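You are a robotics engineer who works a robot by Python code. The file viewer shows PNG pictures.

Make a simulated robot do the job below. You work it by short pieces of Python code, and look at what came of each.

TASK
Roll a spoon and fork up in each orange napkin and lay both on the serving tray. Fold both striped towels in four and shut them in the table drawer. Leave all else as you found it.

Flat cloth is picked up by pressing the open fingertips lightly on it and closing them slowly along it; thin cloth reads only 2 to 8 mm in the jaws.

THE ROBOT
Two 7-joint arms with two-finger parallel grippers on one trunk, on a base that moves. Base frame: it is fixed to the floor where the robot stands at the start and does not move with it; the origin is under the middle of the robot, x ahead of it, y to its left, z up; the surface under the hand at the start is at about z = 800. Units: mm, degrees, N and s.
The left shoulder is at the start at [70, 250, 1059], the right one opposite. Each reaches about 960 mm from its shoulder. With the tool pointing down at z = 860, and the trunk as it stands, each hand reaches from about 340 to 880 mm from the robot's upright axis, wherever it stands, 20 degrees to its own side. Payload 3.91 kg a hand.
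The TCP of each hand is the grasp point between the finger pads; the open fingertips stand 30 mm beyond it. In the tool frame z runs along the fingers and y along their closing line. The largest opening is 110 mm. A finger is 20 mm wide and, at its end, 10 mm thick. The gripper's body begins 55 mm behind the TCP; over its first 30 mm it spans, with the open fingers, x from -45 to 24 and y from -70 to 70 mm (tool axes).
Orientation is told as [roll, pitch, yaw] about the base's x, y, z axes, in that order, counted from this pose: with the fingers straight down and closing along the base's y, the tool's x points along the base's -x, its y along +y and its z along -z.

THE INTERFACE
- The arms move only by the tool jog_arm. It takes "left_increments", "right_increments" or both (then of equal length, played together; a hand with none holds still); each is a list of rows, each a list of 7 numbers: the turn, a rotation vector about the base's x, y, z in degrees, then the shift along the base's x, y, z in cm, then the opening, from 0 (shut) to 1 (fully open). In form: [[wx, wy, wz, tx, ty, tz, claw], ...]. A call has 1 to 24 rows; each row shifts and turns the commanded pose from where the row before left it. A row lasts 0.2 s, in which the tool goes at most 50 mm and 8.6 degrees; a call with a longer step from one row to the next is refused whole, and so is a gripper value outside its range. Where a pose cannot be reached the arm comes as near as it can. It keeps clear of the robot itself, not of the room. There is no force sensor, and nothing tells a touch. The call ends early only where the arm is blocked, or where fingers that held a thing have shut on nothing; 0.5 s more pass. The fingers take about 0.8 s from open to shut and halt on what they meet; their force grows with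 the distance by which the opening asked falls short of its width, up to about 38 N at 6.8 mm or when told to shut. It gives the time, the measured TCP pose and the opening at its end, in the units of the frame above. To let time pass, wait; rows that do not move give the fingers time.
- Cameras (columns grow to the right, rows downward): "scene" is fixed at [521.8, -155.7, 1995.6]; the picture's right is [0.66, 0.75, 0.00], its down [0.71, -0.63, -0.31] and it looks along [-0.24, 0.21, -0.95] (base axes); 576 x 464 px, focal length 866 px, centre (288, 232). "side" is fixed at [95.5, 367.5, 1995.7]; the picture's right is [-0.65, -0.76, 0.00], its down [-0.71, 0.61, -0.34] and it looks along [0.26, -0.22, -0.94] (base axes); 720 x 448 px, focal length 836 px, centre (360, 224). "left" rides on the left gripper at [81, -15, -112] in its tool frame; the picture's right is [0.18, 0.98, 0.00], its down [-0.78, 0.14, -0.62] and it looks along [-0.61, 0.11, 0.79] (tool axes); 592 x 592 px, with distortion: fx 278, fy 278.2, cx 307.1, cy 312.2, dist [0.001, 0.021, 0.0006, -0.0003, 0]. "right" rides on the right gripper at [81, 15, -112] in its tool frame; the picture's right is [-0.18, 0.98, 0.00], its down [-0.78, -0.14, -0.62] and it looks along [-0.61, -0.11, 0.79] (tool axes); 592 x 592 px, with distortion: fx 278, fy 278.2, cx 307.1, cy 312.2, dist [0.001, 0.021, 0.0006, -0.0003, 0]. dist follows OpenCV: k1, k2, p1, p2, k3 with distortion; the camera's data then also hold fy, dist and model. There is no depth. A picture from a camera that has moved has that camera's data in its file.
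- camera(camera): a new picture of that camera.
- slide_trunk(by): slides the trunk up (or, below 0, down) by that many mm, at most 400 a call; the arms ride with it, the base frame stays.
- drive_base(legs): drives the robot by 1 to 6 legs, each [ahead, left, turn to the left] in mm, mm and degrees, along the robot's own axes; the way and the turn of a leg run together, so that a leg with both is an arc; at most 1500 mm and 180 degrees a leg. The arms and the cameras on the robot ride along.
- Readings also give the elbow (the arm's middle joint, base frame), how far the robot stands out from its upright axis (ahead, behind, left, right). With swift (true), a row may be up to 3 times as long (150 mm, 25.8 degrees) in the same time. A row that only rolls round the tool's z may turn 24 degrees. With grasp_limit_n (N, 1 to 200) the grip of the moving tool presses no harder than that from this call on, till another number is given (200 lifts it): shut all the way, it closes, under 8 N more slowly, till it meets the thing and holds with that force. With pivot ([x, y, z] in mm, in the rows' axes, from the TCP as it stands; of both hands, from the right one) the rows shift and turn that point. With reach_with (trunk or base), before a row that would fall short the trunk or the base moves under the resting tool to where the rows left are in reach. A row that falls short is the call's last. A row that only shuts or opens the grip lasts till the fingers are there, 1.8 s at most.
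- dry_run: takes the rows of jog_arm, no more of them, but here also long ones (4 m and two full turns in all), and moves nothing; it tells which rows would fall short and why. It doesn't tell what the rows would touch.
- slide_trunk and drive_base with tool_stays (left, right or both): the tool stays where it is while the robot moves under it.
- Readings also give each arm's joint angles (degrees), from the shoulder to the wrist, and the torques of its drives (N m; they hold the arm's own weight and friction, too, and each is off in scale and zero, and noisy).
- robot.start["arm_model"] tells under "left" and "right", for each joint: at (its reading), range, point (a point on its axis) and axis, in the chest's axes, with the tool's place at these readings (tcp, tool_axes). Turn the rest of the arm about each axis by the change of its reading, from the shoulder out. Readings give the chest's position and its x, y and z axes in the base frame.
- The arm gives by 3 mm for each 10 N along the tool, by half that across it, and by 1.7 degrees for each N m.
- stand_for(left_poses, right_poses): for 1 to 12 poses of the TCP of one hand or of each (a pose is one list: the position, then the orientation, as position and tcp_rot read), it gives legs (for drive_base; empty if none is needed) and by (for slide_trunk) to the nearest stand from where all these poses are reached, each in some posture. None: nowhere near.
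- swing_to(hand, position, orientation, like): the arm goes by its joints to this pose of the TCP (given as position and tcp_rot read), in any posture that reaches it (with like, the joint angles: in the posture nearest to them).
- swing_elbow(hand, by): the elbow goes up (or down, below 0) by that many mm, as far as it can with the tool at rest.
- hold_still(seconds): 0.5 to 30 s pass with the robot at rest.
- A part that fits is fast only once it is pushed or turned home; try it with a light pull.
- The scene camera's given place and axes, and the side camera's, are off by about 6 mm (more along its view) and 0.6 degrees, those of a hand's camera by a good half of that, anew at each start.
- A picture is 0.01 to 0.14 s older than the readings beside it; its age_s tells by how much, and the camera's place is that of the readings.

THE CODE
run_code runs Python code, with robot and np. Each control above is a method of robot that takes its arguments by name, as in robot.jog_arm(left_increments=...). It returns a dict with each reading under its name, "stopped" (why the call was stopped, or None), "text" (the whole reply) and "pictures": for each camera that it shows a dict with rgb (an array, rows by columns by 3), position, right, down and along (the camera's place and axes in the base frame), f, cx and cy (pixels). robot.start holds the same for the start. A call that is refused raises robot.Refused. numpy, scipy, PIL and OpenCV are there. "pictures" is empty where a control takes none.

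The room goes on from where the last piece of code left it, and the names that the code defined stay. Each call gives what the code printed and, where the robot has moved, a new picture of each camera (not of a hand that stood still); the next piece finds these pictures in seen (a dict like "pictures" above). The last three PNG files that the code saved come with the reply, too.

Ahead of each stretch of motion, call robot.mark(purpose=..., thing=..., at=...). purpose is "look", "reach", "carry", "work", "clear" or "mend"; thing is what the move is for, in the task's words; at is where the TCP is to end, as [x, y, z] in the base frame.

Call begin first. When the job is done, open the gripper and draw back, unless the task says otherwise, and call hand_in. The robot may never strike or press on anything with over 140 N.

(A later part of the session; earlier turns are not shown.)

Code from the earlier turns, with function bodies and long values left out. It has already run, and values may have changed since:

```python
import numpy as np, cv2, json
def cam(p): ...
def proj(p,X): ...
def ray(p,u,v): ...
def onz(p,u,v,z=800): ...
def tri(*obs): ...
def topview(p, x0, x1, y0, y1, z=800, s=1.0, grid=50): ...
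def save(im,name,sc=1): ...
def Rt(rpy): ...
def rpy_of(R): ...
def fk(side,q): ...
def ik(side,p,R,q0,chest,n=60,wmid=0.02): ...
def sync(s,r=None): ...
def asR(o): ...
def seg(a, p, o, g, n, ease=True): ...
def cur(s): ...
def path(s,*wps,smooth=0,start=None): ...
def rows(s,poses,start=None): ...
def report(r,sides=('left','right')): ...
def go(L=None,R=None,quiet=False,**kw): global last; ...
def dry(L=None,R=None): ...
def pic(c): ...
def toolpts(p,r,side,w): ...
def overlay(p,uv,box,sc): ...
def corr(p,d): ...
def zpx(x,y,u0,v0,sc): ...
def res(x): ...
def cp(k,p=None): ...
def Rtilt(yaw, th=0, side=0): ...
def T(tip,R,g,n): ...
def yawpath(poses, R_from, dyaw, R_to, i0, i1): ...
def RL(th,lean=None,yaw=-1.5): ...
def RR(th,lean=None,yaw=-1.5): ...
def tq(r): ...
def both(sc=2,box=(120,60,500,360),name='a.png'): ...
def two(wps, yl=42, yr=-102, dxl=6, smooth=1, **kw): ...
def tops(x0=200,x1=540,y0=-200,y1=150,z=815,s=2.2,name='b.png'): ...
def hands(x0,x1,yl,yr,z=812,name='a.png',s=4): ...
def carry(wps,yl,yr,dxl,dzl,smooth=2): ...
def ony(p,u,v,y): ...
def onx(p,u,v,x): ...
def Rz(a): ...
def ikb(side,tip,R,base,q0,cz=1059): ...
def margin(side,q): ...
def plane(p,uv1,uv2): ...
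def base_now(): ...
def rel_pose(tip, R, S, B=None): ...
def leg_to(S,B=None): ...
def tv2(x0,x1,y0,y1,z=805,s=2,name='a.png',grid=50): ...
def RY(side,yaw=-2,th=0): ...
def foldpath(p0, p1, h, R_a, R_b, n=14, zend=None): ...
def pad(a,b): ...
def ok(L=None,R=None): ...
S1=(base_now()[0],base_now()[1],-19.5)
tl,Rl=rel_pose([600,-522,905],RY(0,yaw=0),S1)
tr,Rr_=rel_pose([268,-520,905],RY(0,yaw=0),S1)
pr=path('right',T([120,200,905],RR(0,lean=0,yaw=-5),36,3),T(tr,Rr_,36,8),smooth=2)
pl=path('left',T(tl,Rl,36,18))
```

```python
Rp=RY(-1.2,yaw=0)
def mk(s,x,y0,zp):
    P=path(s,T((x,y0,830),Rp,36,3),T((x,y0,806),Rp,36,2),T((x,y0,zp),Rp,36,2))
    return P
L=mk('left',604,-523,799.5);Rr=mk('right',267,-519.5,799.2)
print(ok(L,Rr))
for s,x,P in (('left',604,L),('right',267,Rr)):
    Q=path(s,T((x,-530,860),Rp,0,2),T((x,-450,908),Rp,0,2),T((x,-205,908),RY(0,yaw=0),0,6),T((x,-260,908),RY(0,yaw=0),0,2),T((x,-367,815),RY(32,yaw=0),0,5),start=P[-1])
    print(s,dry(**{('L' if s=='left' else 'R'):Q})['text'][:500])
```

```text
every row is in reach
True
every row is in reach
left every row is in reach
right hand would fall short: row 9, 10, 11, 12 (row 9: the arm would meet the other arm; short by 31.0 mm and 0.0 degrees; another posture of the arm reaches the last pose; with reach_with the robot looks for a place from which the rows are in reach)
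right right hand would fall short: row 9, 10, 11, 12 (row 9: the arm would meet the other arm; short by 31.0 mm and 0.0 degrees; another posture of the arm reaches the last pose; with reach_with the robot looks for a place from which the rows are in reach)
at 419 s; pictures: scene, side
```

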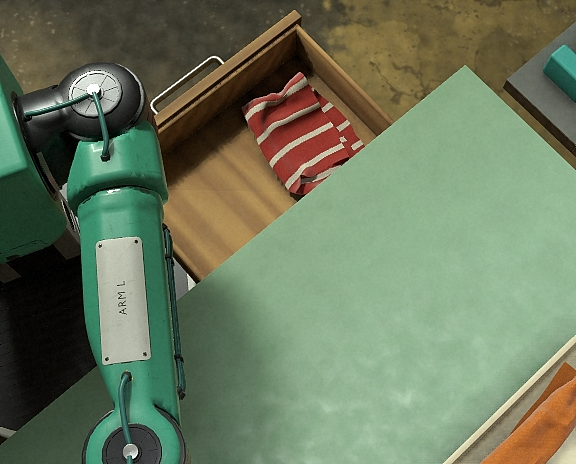

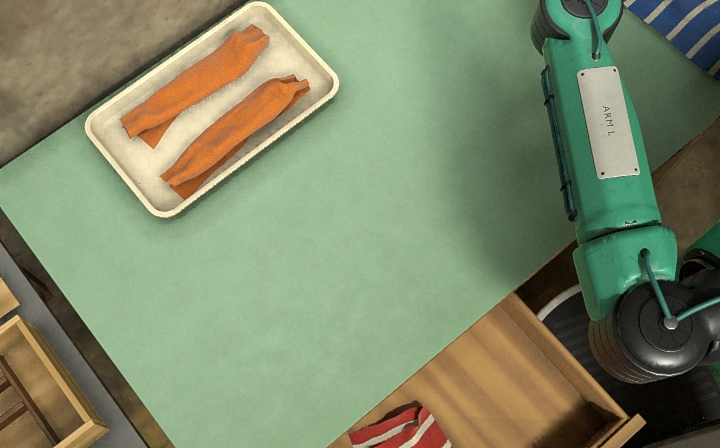

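```python
QQ={}
for s,x,P in (('left',604,L),('right',267,Rr)):
    QQ[s]=path(s,T((x,-525,800),Rp,0,2),T((x,-530,860),Rp,0,2),T((x,-450,908),Rp,0,2),T((x,-205,908),RY(0,yaw=0),0,6),T((x,-260,908),RY(0,yaw=0),0,2),T((x,-367,815),RY(32,yaw=0),0,5),T((x,-420,850),RY(32,yaw=0),0,2))
print(dry(L=QQ['left'],R=QQ['right'])['text'][:600])
```

```text
every row is in reach
every row is in reach
at 419 s; pictures: scene, side
```

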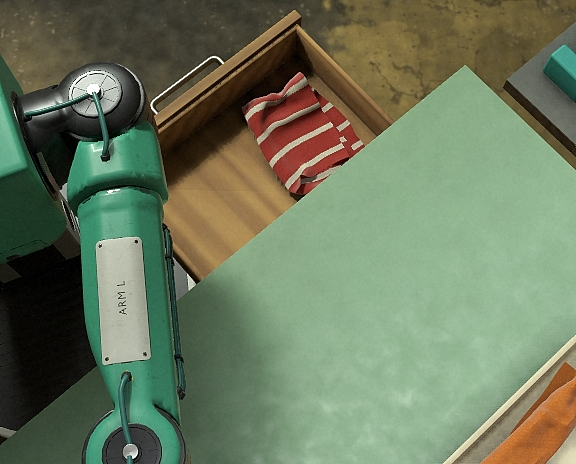

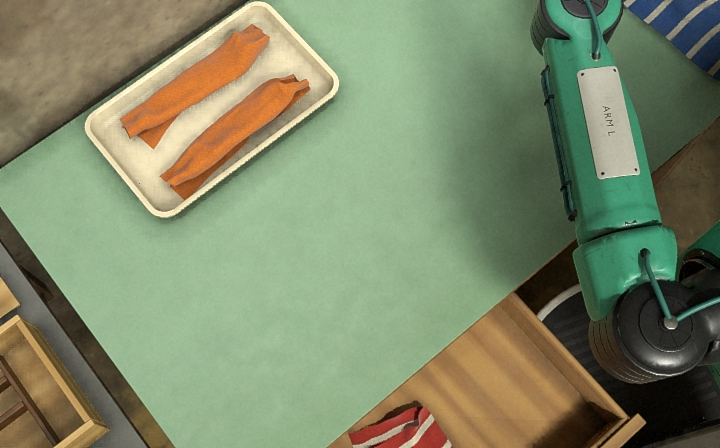

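```python
robot.mark(purpose='reach',thing='blue striped towel',at=[604,-523,829.5])
r=go(L=L,R=Rr)
both(2,(180,120,450,380),'a.png')
tq(r)
```

```text
t 420.9 stopped None base [-106.5, -227.4, -20.0] chest z 1058.5
  left [ 603.7 -521.1  833.8] [-1.2 -0.4 -0.1] w 34.2 err [-0.3  1.3  4.3] q [ 86.  -6. -87.  33.  86. -87.  59.]
  right [ 267.5 -518.2  832.9] [-1.3  0.   0.2] w 35.7 err [0.5 0.7 3.7] q [  98.   42. -104.  125.   88.  -80.   63.]
   tq [23.59, -0.79, 3.2, 0.04, -0.25, -0.33, -0.09] [13.09, 0.43, 8.24, -0.72, -0.08, 0.07, 0.02]
at 421 s; pictures: scene, right, left, side, a.png
```

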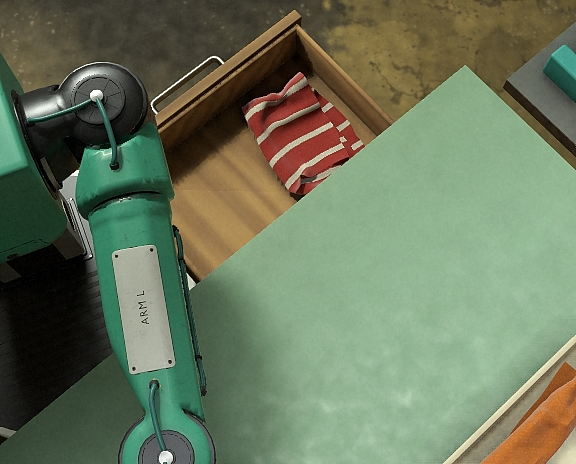

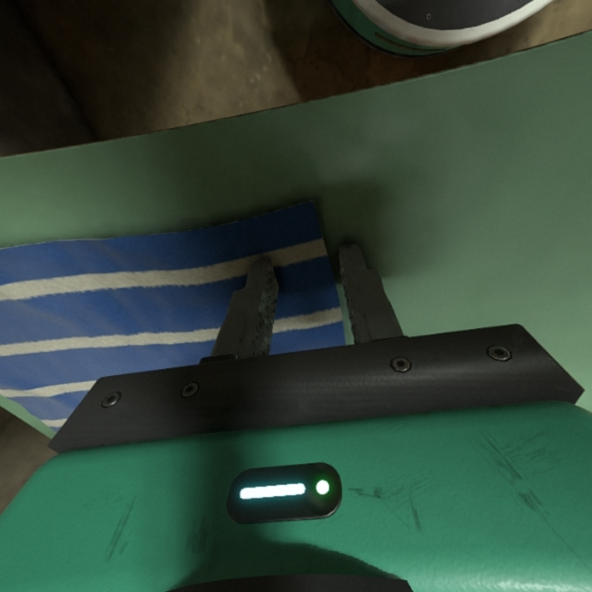

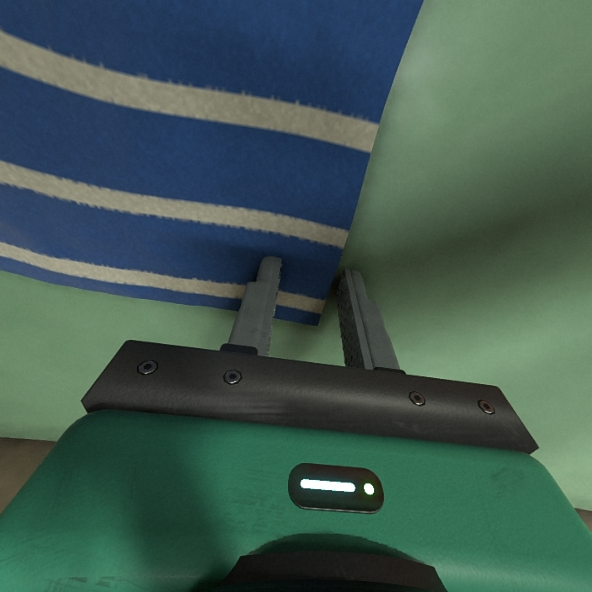

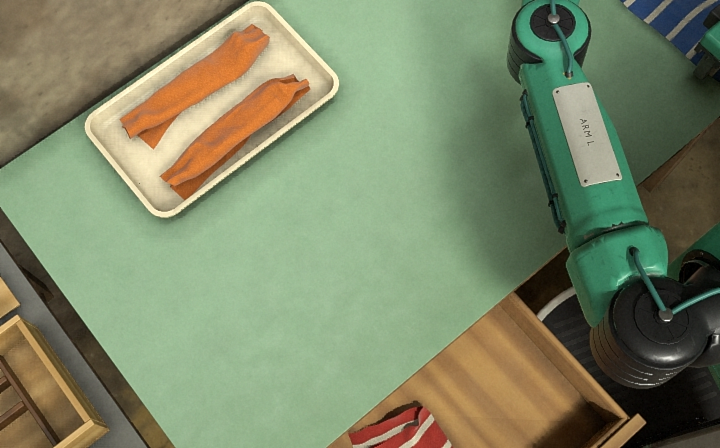

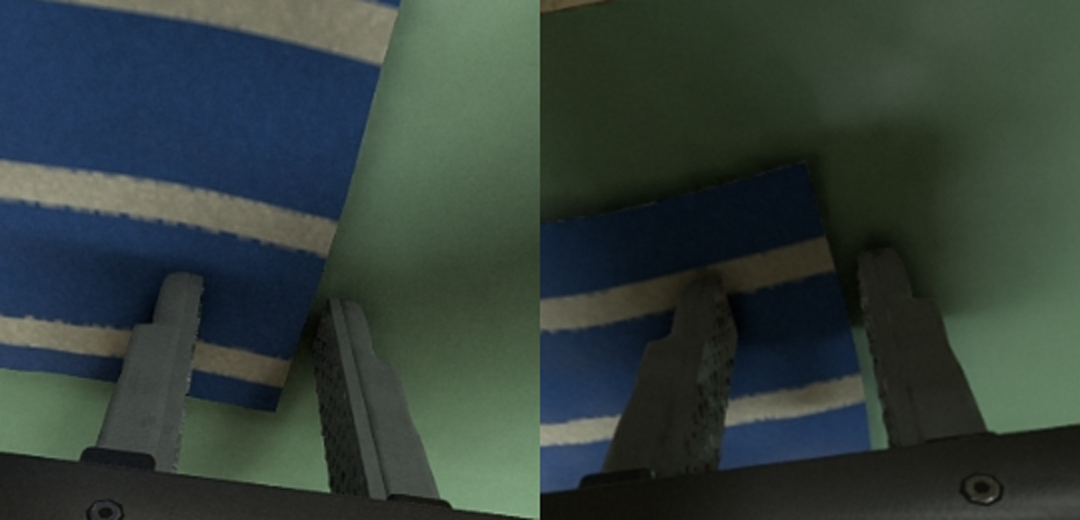

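```python
robot.mark(purpose='work',thing='blue striped towel',at=[604,-539.5,829.5])
L=path('left',T((604,-539.5,799.5),Rp,0,9),T((604,-539.5,799.5),Rp,0,1))
Rr=path('right',T((267,-536,799.2),Rp,0,9),T((267,-536,799.2),Rp,0,1))
r=go(L=L,R=Rr)
both(2,(180,120,450,380),'a.png')
```

```text
t 423.0 stopped None base [-106.5, -227.3, -20.0] chest z 1058.0
  left [ 602.8 -537.2  834.4] [-1.3  0.1 -0.1] w 4.2 err [-1.2  1.7  4.9] q [ 87. -12. -86.  23.  86. -88.  55.]
  right [ 268.8 -533.   833.6] [-1.1 -0.3  0. ] w 2.4 err [1.8 2.4 4.4] q [  98.   44. -104.  124.   88.  -80.   60.]
at 423 s; pictures: scene, right, left, side, a.png
```

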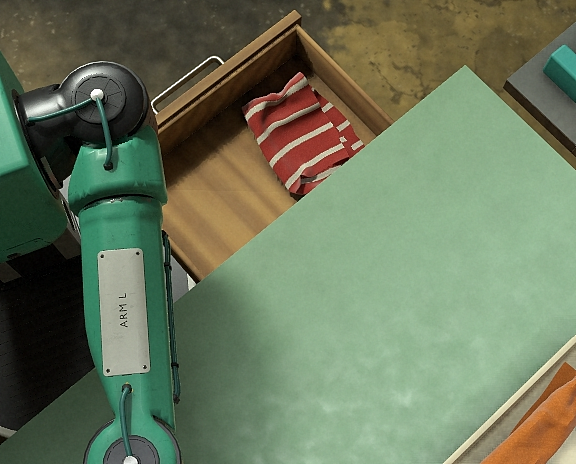

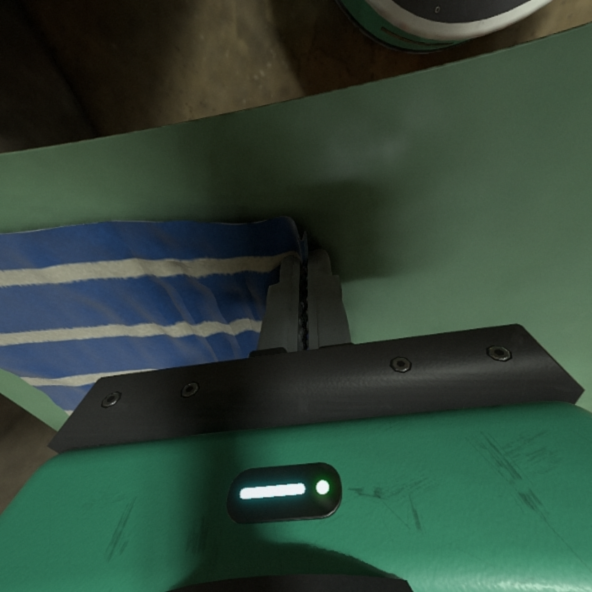

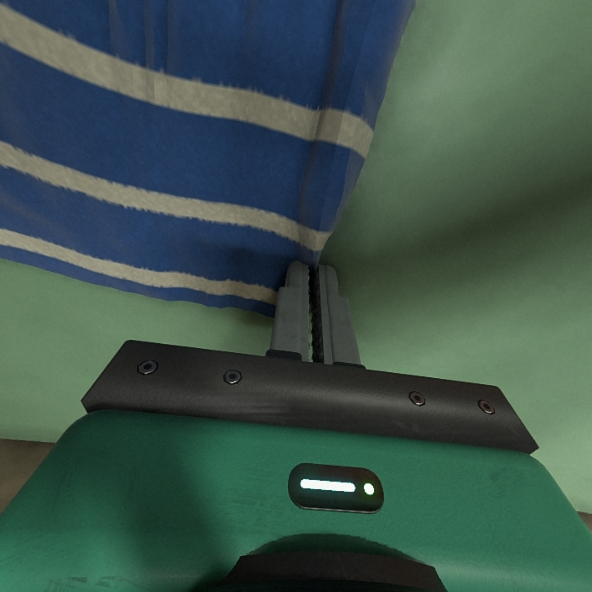

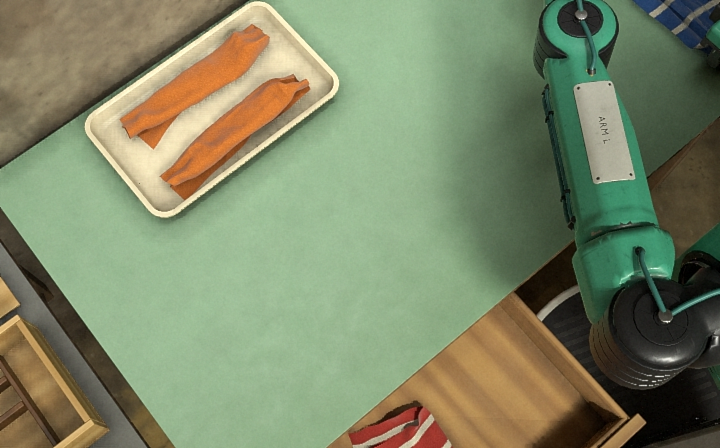

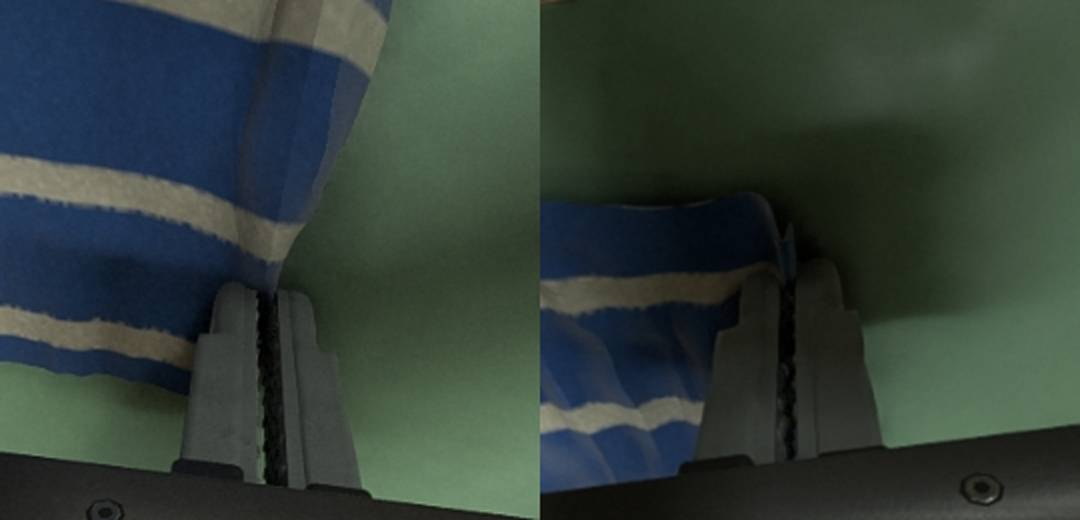

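```python
robot.mark(purpose='work',thing='blue striped towel',at=[604,-205,938])
R00=RY(0,yaw=0)
L=path('left',T((604,-539,815),Rp,0,1),T((604,-530,860),R00,0,2),T((604,-490,895),R00,0,2),smooth=1)
Rr=path('right',T((267,-535.5,815),Rp,0,1),T((267,-527,860),R00,0,2),T((267,-487,895),R00,0,2),smooth=1)
r=go(L=L,R=Rr)
```

```text
t 424.5 stopped None base [-106.5, -227.3, -20.0] chest z 1056.9
  left [ 603.3 -488.1  925.2] [-0.2  0.3 -0.1] w 2.4 err [-0.7  1.9  0.2] q [ 94.  -0. -86.  42.  90. -95.  62.]
  right [ 267.5 -485.3  925.6] [-0.2  0.  -0.1] w 2.4 err [0.5 1.7 0.6] q [106.  38. -97. 124. 102. -85.  65.]
at 425 s; pictures: scene, right, left, side
```

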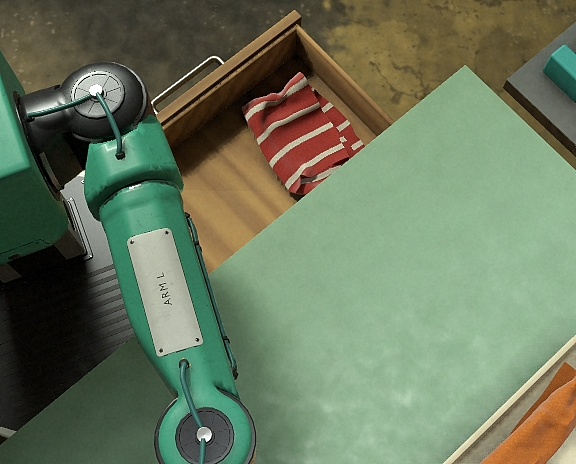

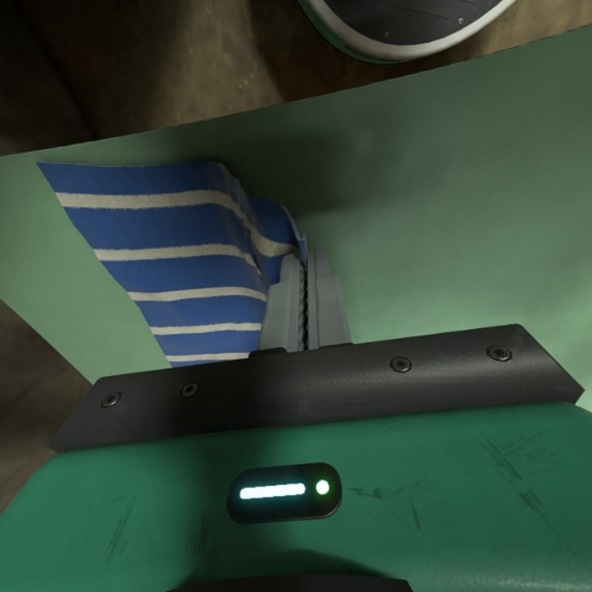

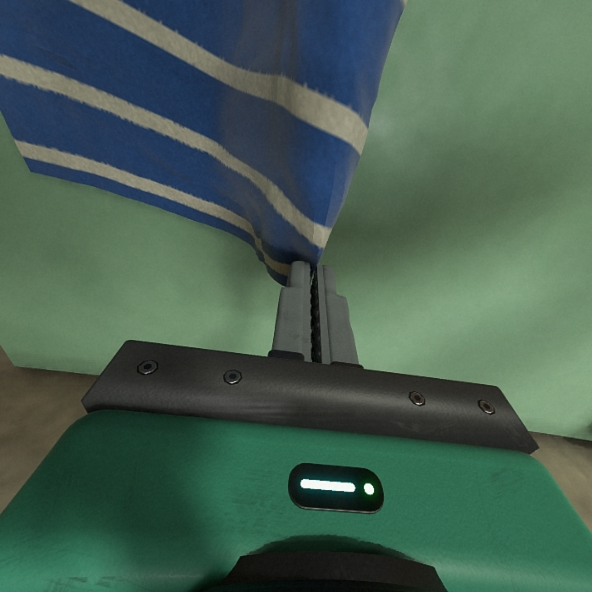

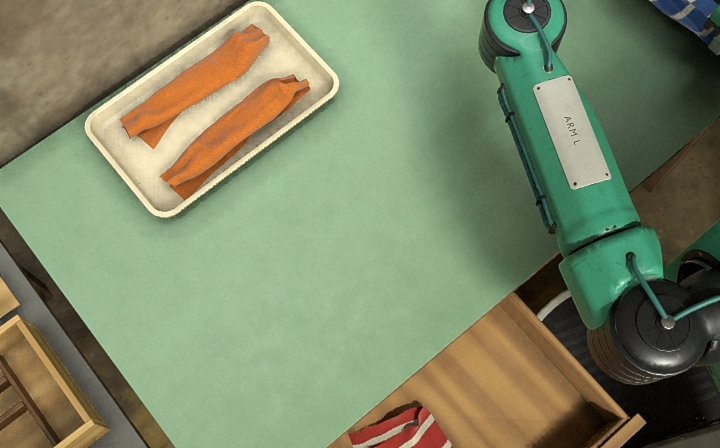

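```python
L=path('left',T((604,-440,908),R00,0,2),T((604,-230,908),R00,0,6),T((604,-205,908),R00,0,2))
Rr=path('right',T((267,-438,908),R00,0,2),T((267,-230,908),R00,0,6),T((267,-205,908),R00,0,2))
r=go(L=L,R=Rr)
tv2(180,700,-520,-120,z=805,s=1.6,name='a.png')
save(np.hstack([topview(cp('scene'),150,760,-600,0,z=805,s=1.1),topview(cp('side'),150,760,-600,0,z=805,s=1.1)]),'c.png')
```

```text
t 428.2 stopped None base [-106.5, -227.3, -20.0] chest z 1058.1
  left [ 604.3 -204.   937.4] [0.  0.2 0. ] w 2.4 err [ 0.3  1.  -0.6] q [ 94.  42. -85.  85.  92. -98.  64.]
  right [ 267.5 -204.5  938.2] [-0.1 -0.1 -0.1] w 2.4 err [0.5 0.5 0.2] q [108.  -4. -92. 108. 106. -82.  91.]
at 428 s; pictures: scene, right, left, side, a.png, c.png
```

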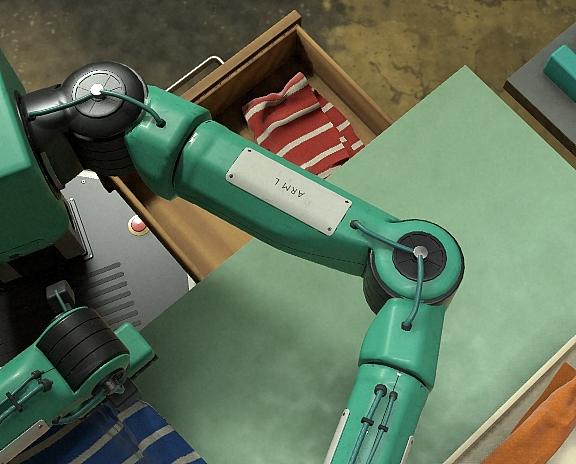

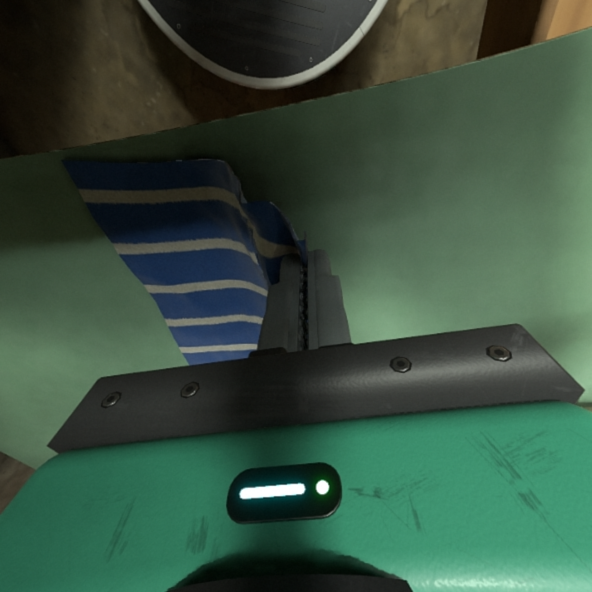

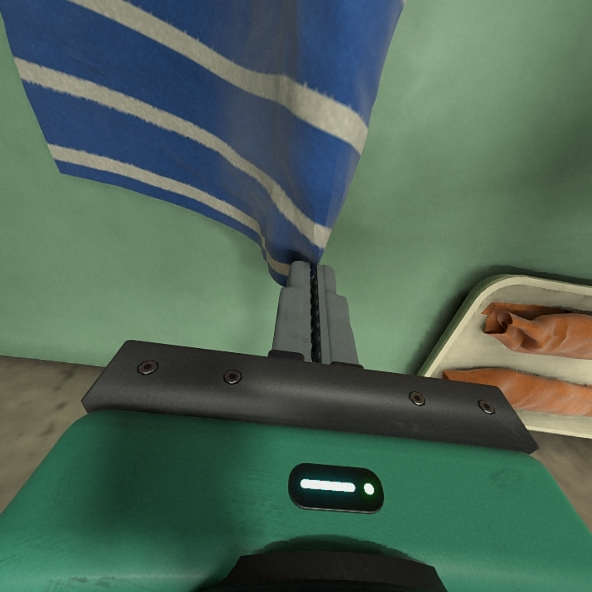

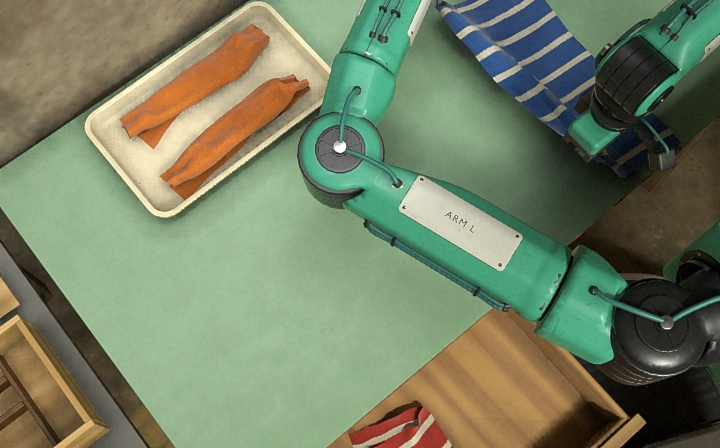

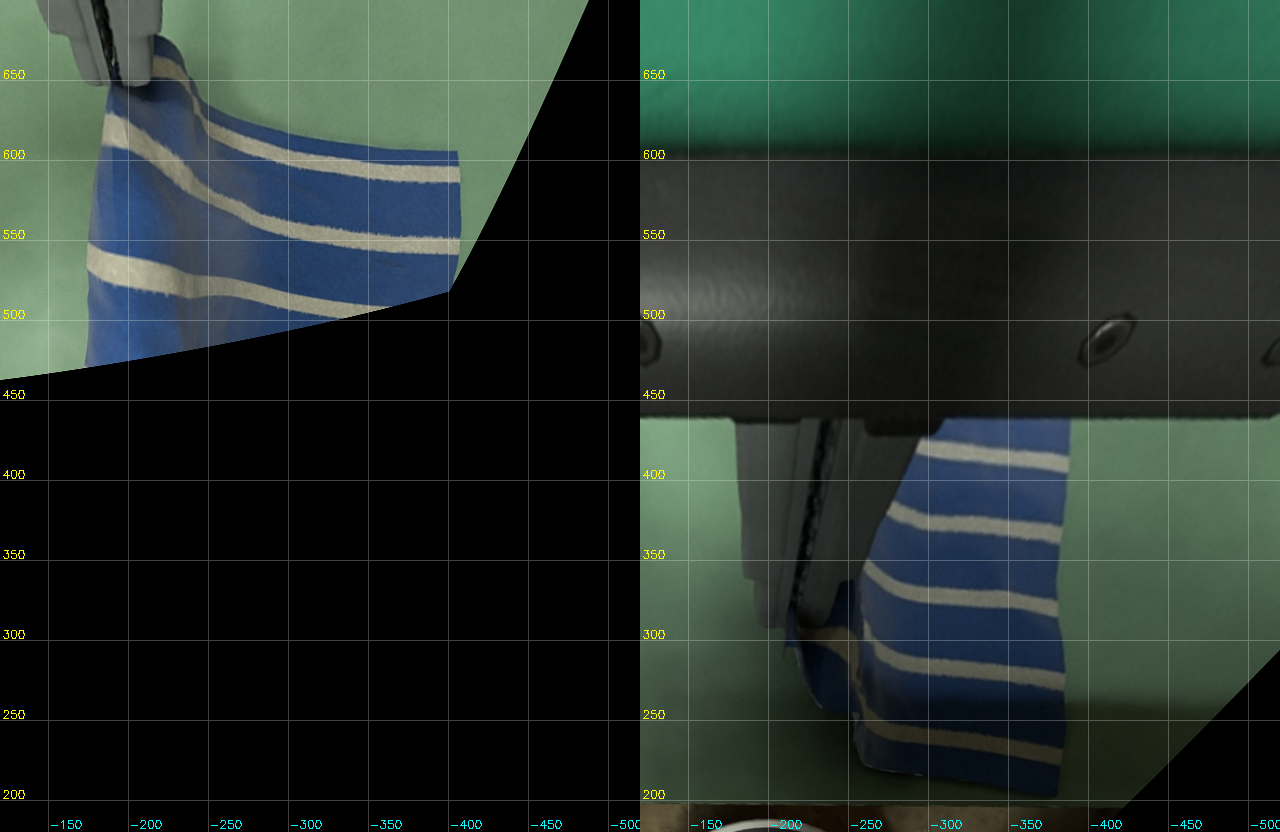

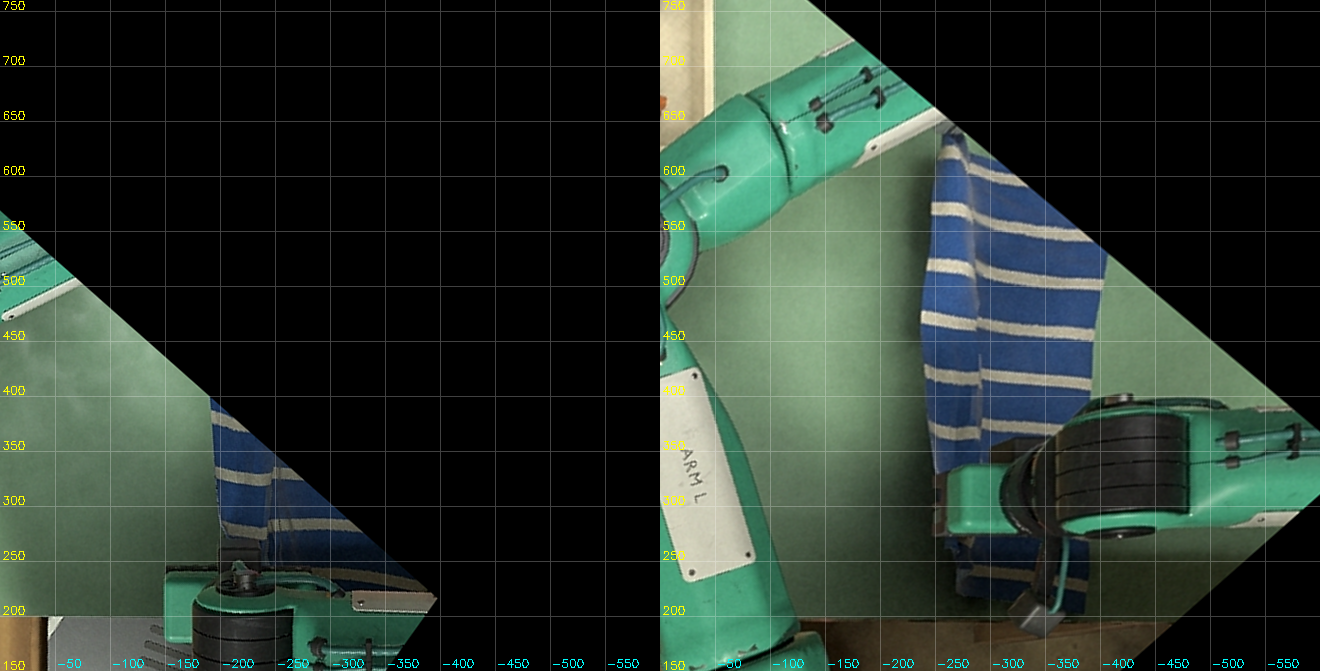

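```python
robot.mark(purpose='work',thing='blue striped towel',at=[634,-152,938])
L=path('left',T((634,-152,908),R00,0,4))
Rr=path('right',T((298,-174,908),R00,0,4))
r=go(L=L,R=Rr)
tv2(180,700,-480,-80,z=805,s=1.6,name='a.png')
save(np.hstack([topview(cp('scene'),150,760,-600,0,z=805,s=1.1),topview(cp('side'),150,760,-600,0,z=805,s=1.1)]),'c.png')
```

```text
t 429.6 stopped None base [-106.5, -227.4, -20.0] chest z 1058.1
  left [ 634.2 -151.6  937.5] [0.  0.3 0. ] w 2.4 err [ 0.2  0.4 -0.5] q [ 93.  46. -84.  82.  91. -98.  56.]
  right [ 297.7 -172.7  938.5] [-0.2 -0.1 -0.1] w 2.4 err [-0.3  1.3  0.5] q [107.  -8. -92. 100. 105. -83.  87.]
at 430 s; pictures: scene, right, left, side, a.png, c.png
```

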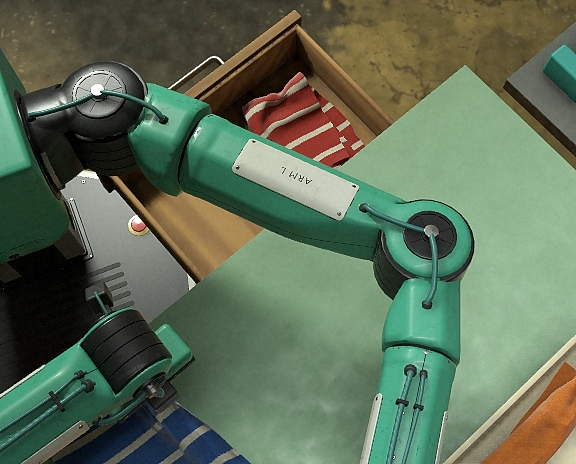

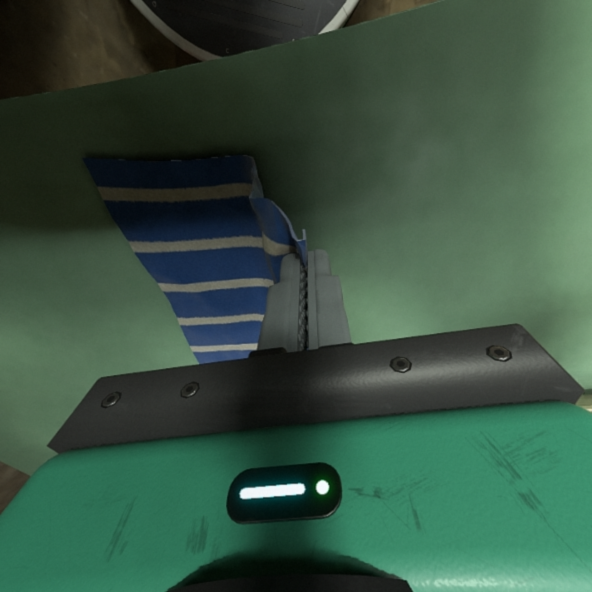

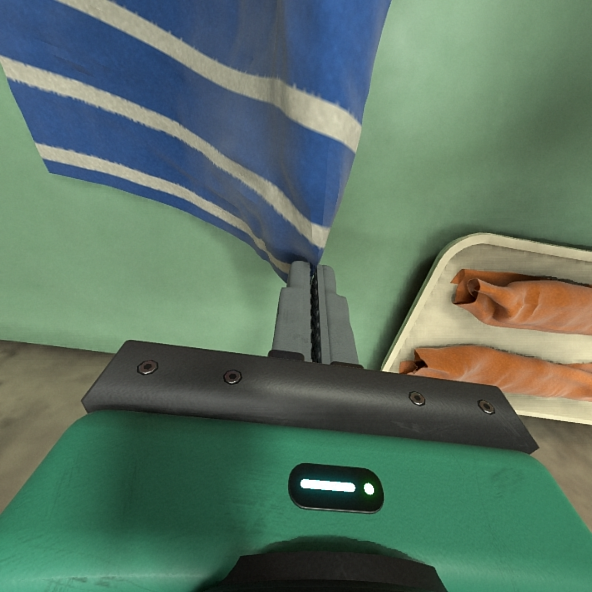

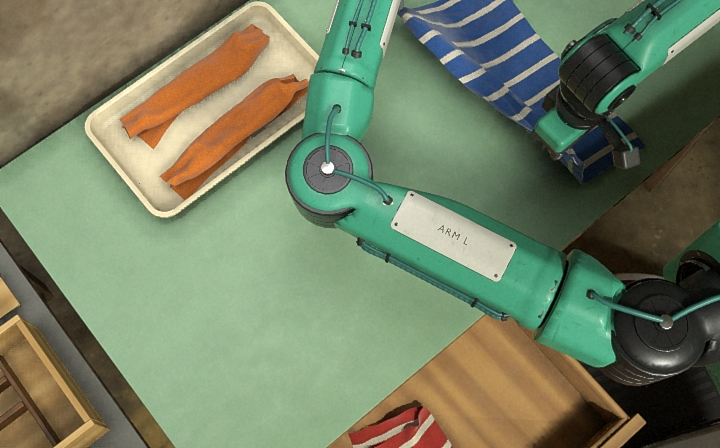

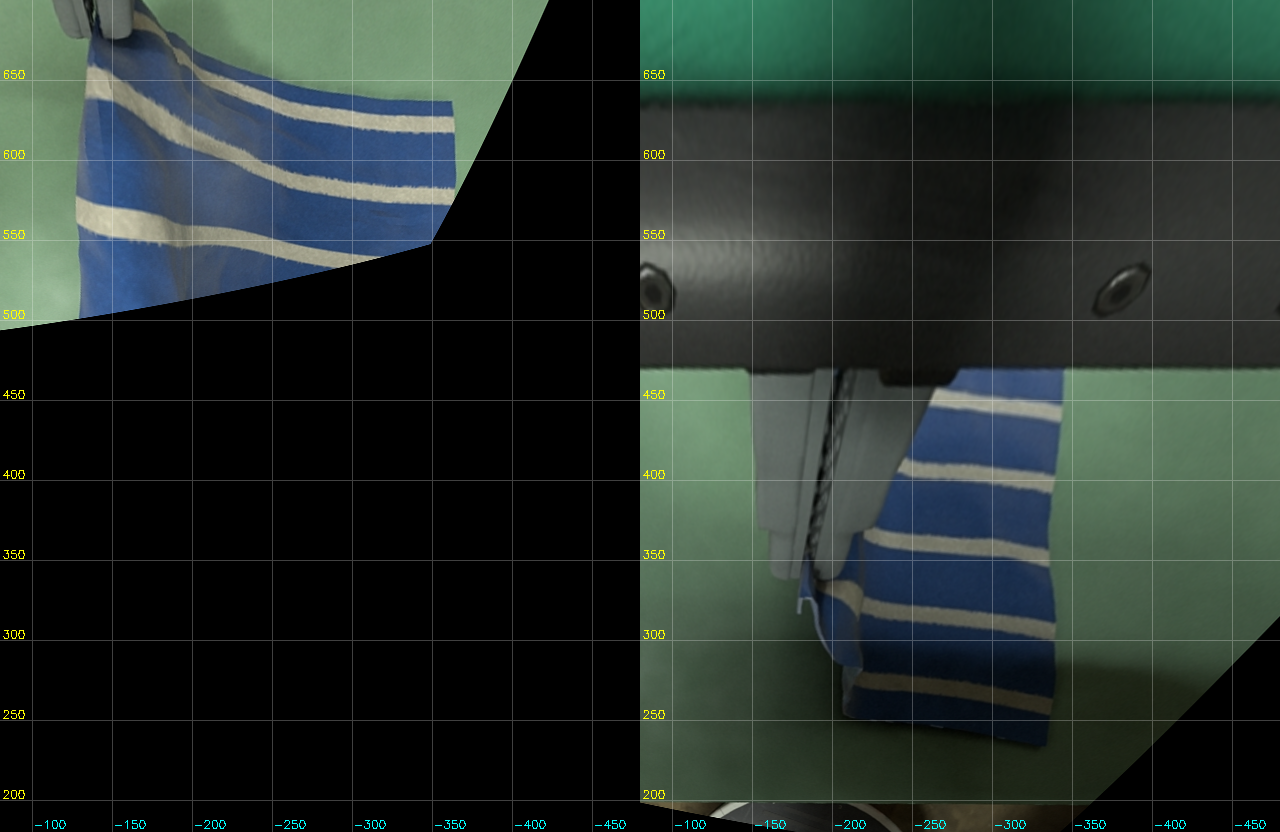

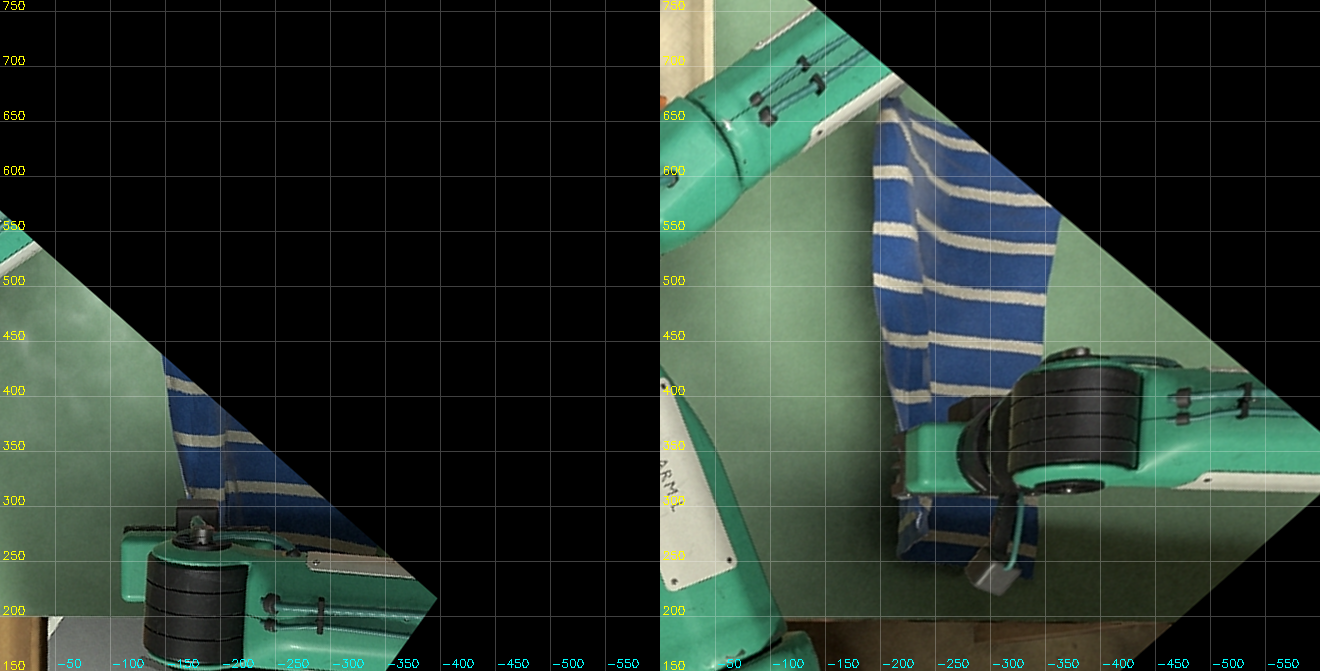

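```python
robot.mark(purpose='work',thing='blue striped towel',at=[604,-320,841])
Ra=RY(8,yaw=-4.5);Rb=RY(24,yaw=-4.5)
L=path('left',T((613,-226,912),Ra,0,3),T((606,-305,843),Rb,0,4),smooth=1)
Rr=path('right',T((280,-200,905),Ra,0,3),T((273,-276,838),Rb,0,4),smooth=1)
print(ok(L,Rr))
r=go(L=L,R=Rr)
tv2(180,700,-480,-80,z=805,s=1.6,name='a.png')
save(np.hstack([topview(cp('scene'),150,760,-600,0,z=805,s=1.1),topview(cp('side'),150,760,-600,0,z=805,s=1.1)]),'c.png')
```

```text
every row is in reach
True
t 431.8 stopped None base [-106.5, -227.3, -20.0] chest z 1058.6
  left [ 605.4 -316.2  870.4] [23.8  0.2 -4.3] w 2.4 err [ 0.4  1.  -0. ] q [  94.   16. -100.   65.   87. -105.   63.]
  right [ 271.4 -287.2  865.5] [23.8 -0.2 -4.4] w 2.1 err [-0.6  1.   0.1] q [ 93.  20. -96. 122.  91. -60.  87.]
at 432 s; pictures: scene, right, left, side, a.png, c.png
```

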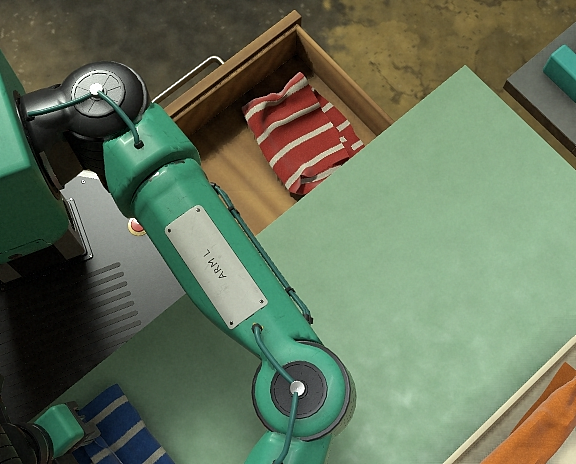

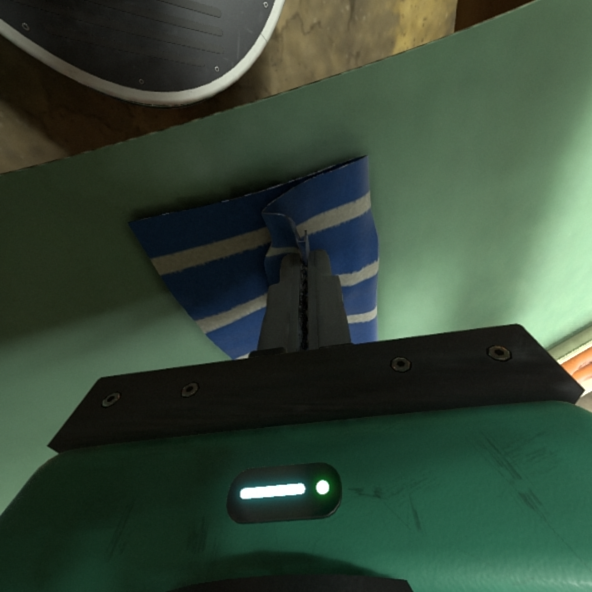

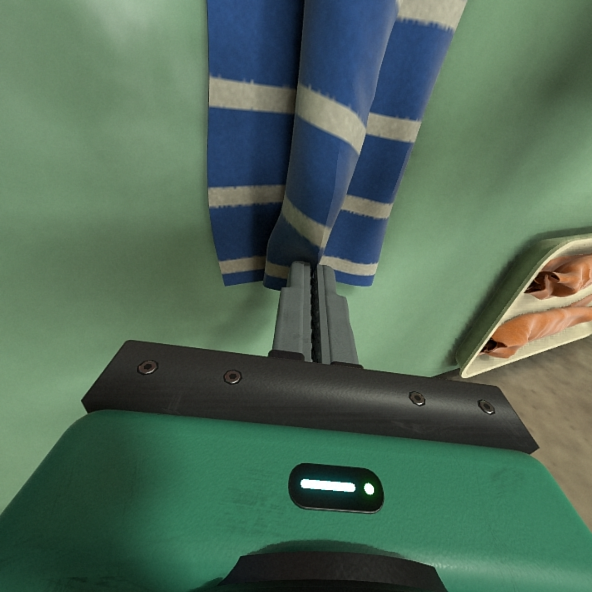

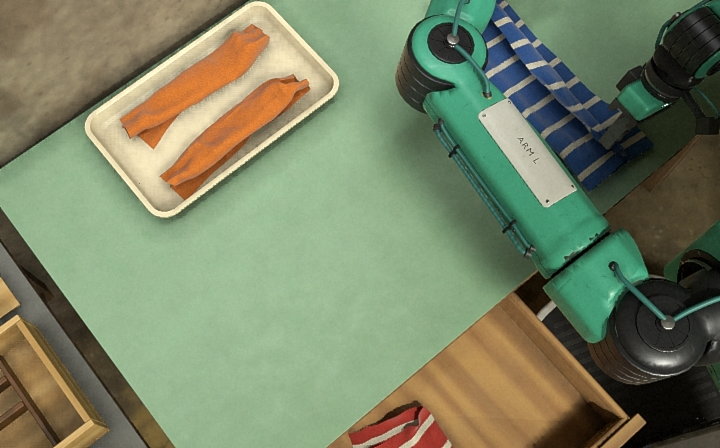

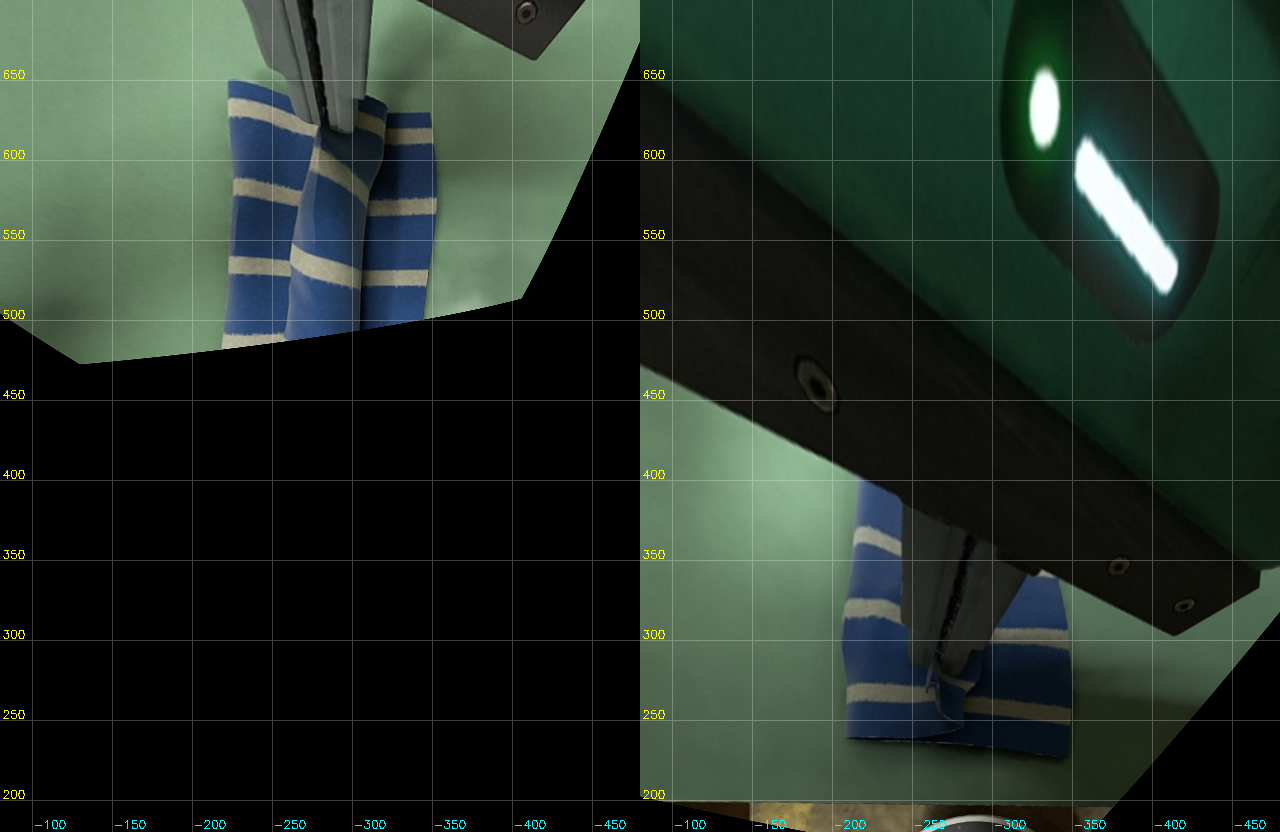

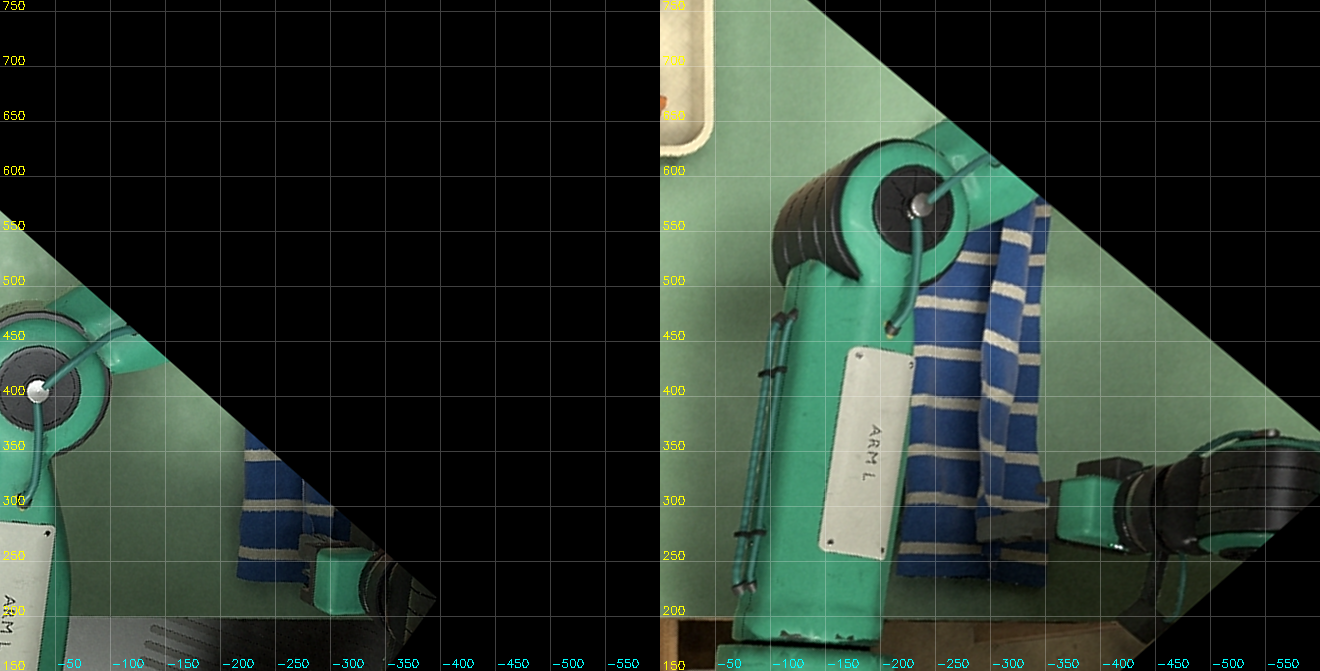

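```python
robot.mark(purpose='work',thing='blue striped towel',at=[597,-338,841])
Ra=RY(16,yaw=-2);Rb=RY(28,yaw=-1);Rc=RY(32,yaw=-1)
L=path('left',T((607,-245,897),RY(20,yaw=-3),0,2),T((606,-215,900),Ra,0,1),T((604,-229,884),Ra,0,1),T((599,-292,830),Rb,0,4),T((597,-322,816),Rc,0,2))
Rr=path('right',T((274,-228,888),RY(20,yaw=-3),0,2),T((273,-206,895),Ra,0,1),T((271,-219,881),Ra,0,1),T((265,-282,829),Rb,0,4),T((263,-313,816),Rc,0,2))
print(ok(L,Rr))
r=go(L=L,R=Rr)
tv2(180,700,-480,-80,z=805,s=1.6,name='a.png')
save(np.hstack([topview(cp('scene'),150,760,-600,0,z=805,s=1.1),topview(cp('side'),150,760,-600,0,z=805,s=1.1)]),'c.png')
```

```text
every row is in reach
True
t 434.3 stopped None base [-106.5, -227.4, -19.9] chest z 1057.7
  left [ 596.3 -338.5  842.1] [31.8  0.1 -1. ] w 2.1 err [-0.4 -0.6  0.7] q [  94.    8. -107.   58.   89. -107.   65.]
  right [ 262.  -328.9  841.6] [31.9 -0.3 -1. ] w 2.4 err [-0.7 -0.   0.2] q [ 88.  30. -96. 125.  92. -54.  74.]
at 434 s; pictures: scene, right, left, side, a.png, c.png
```

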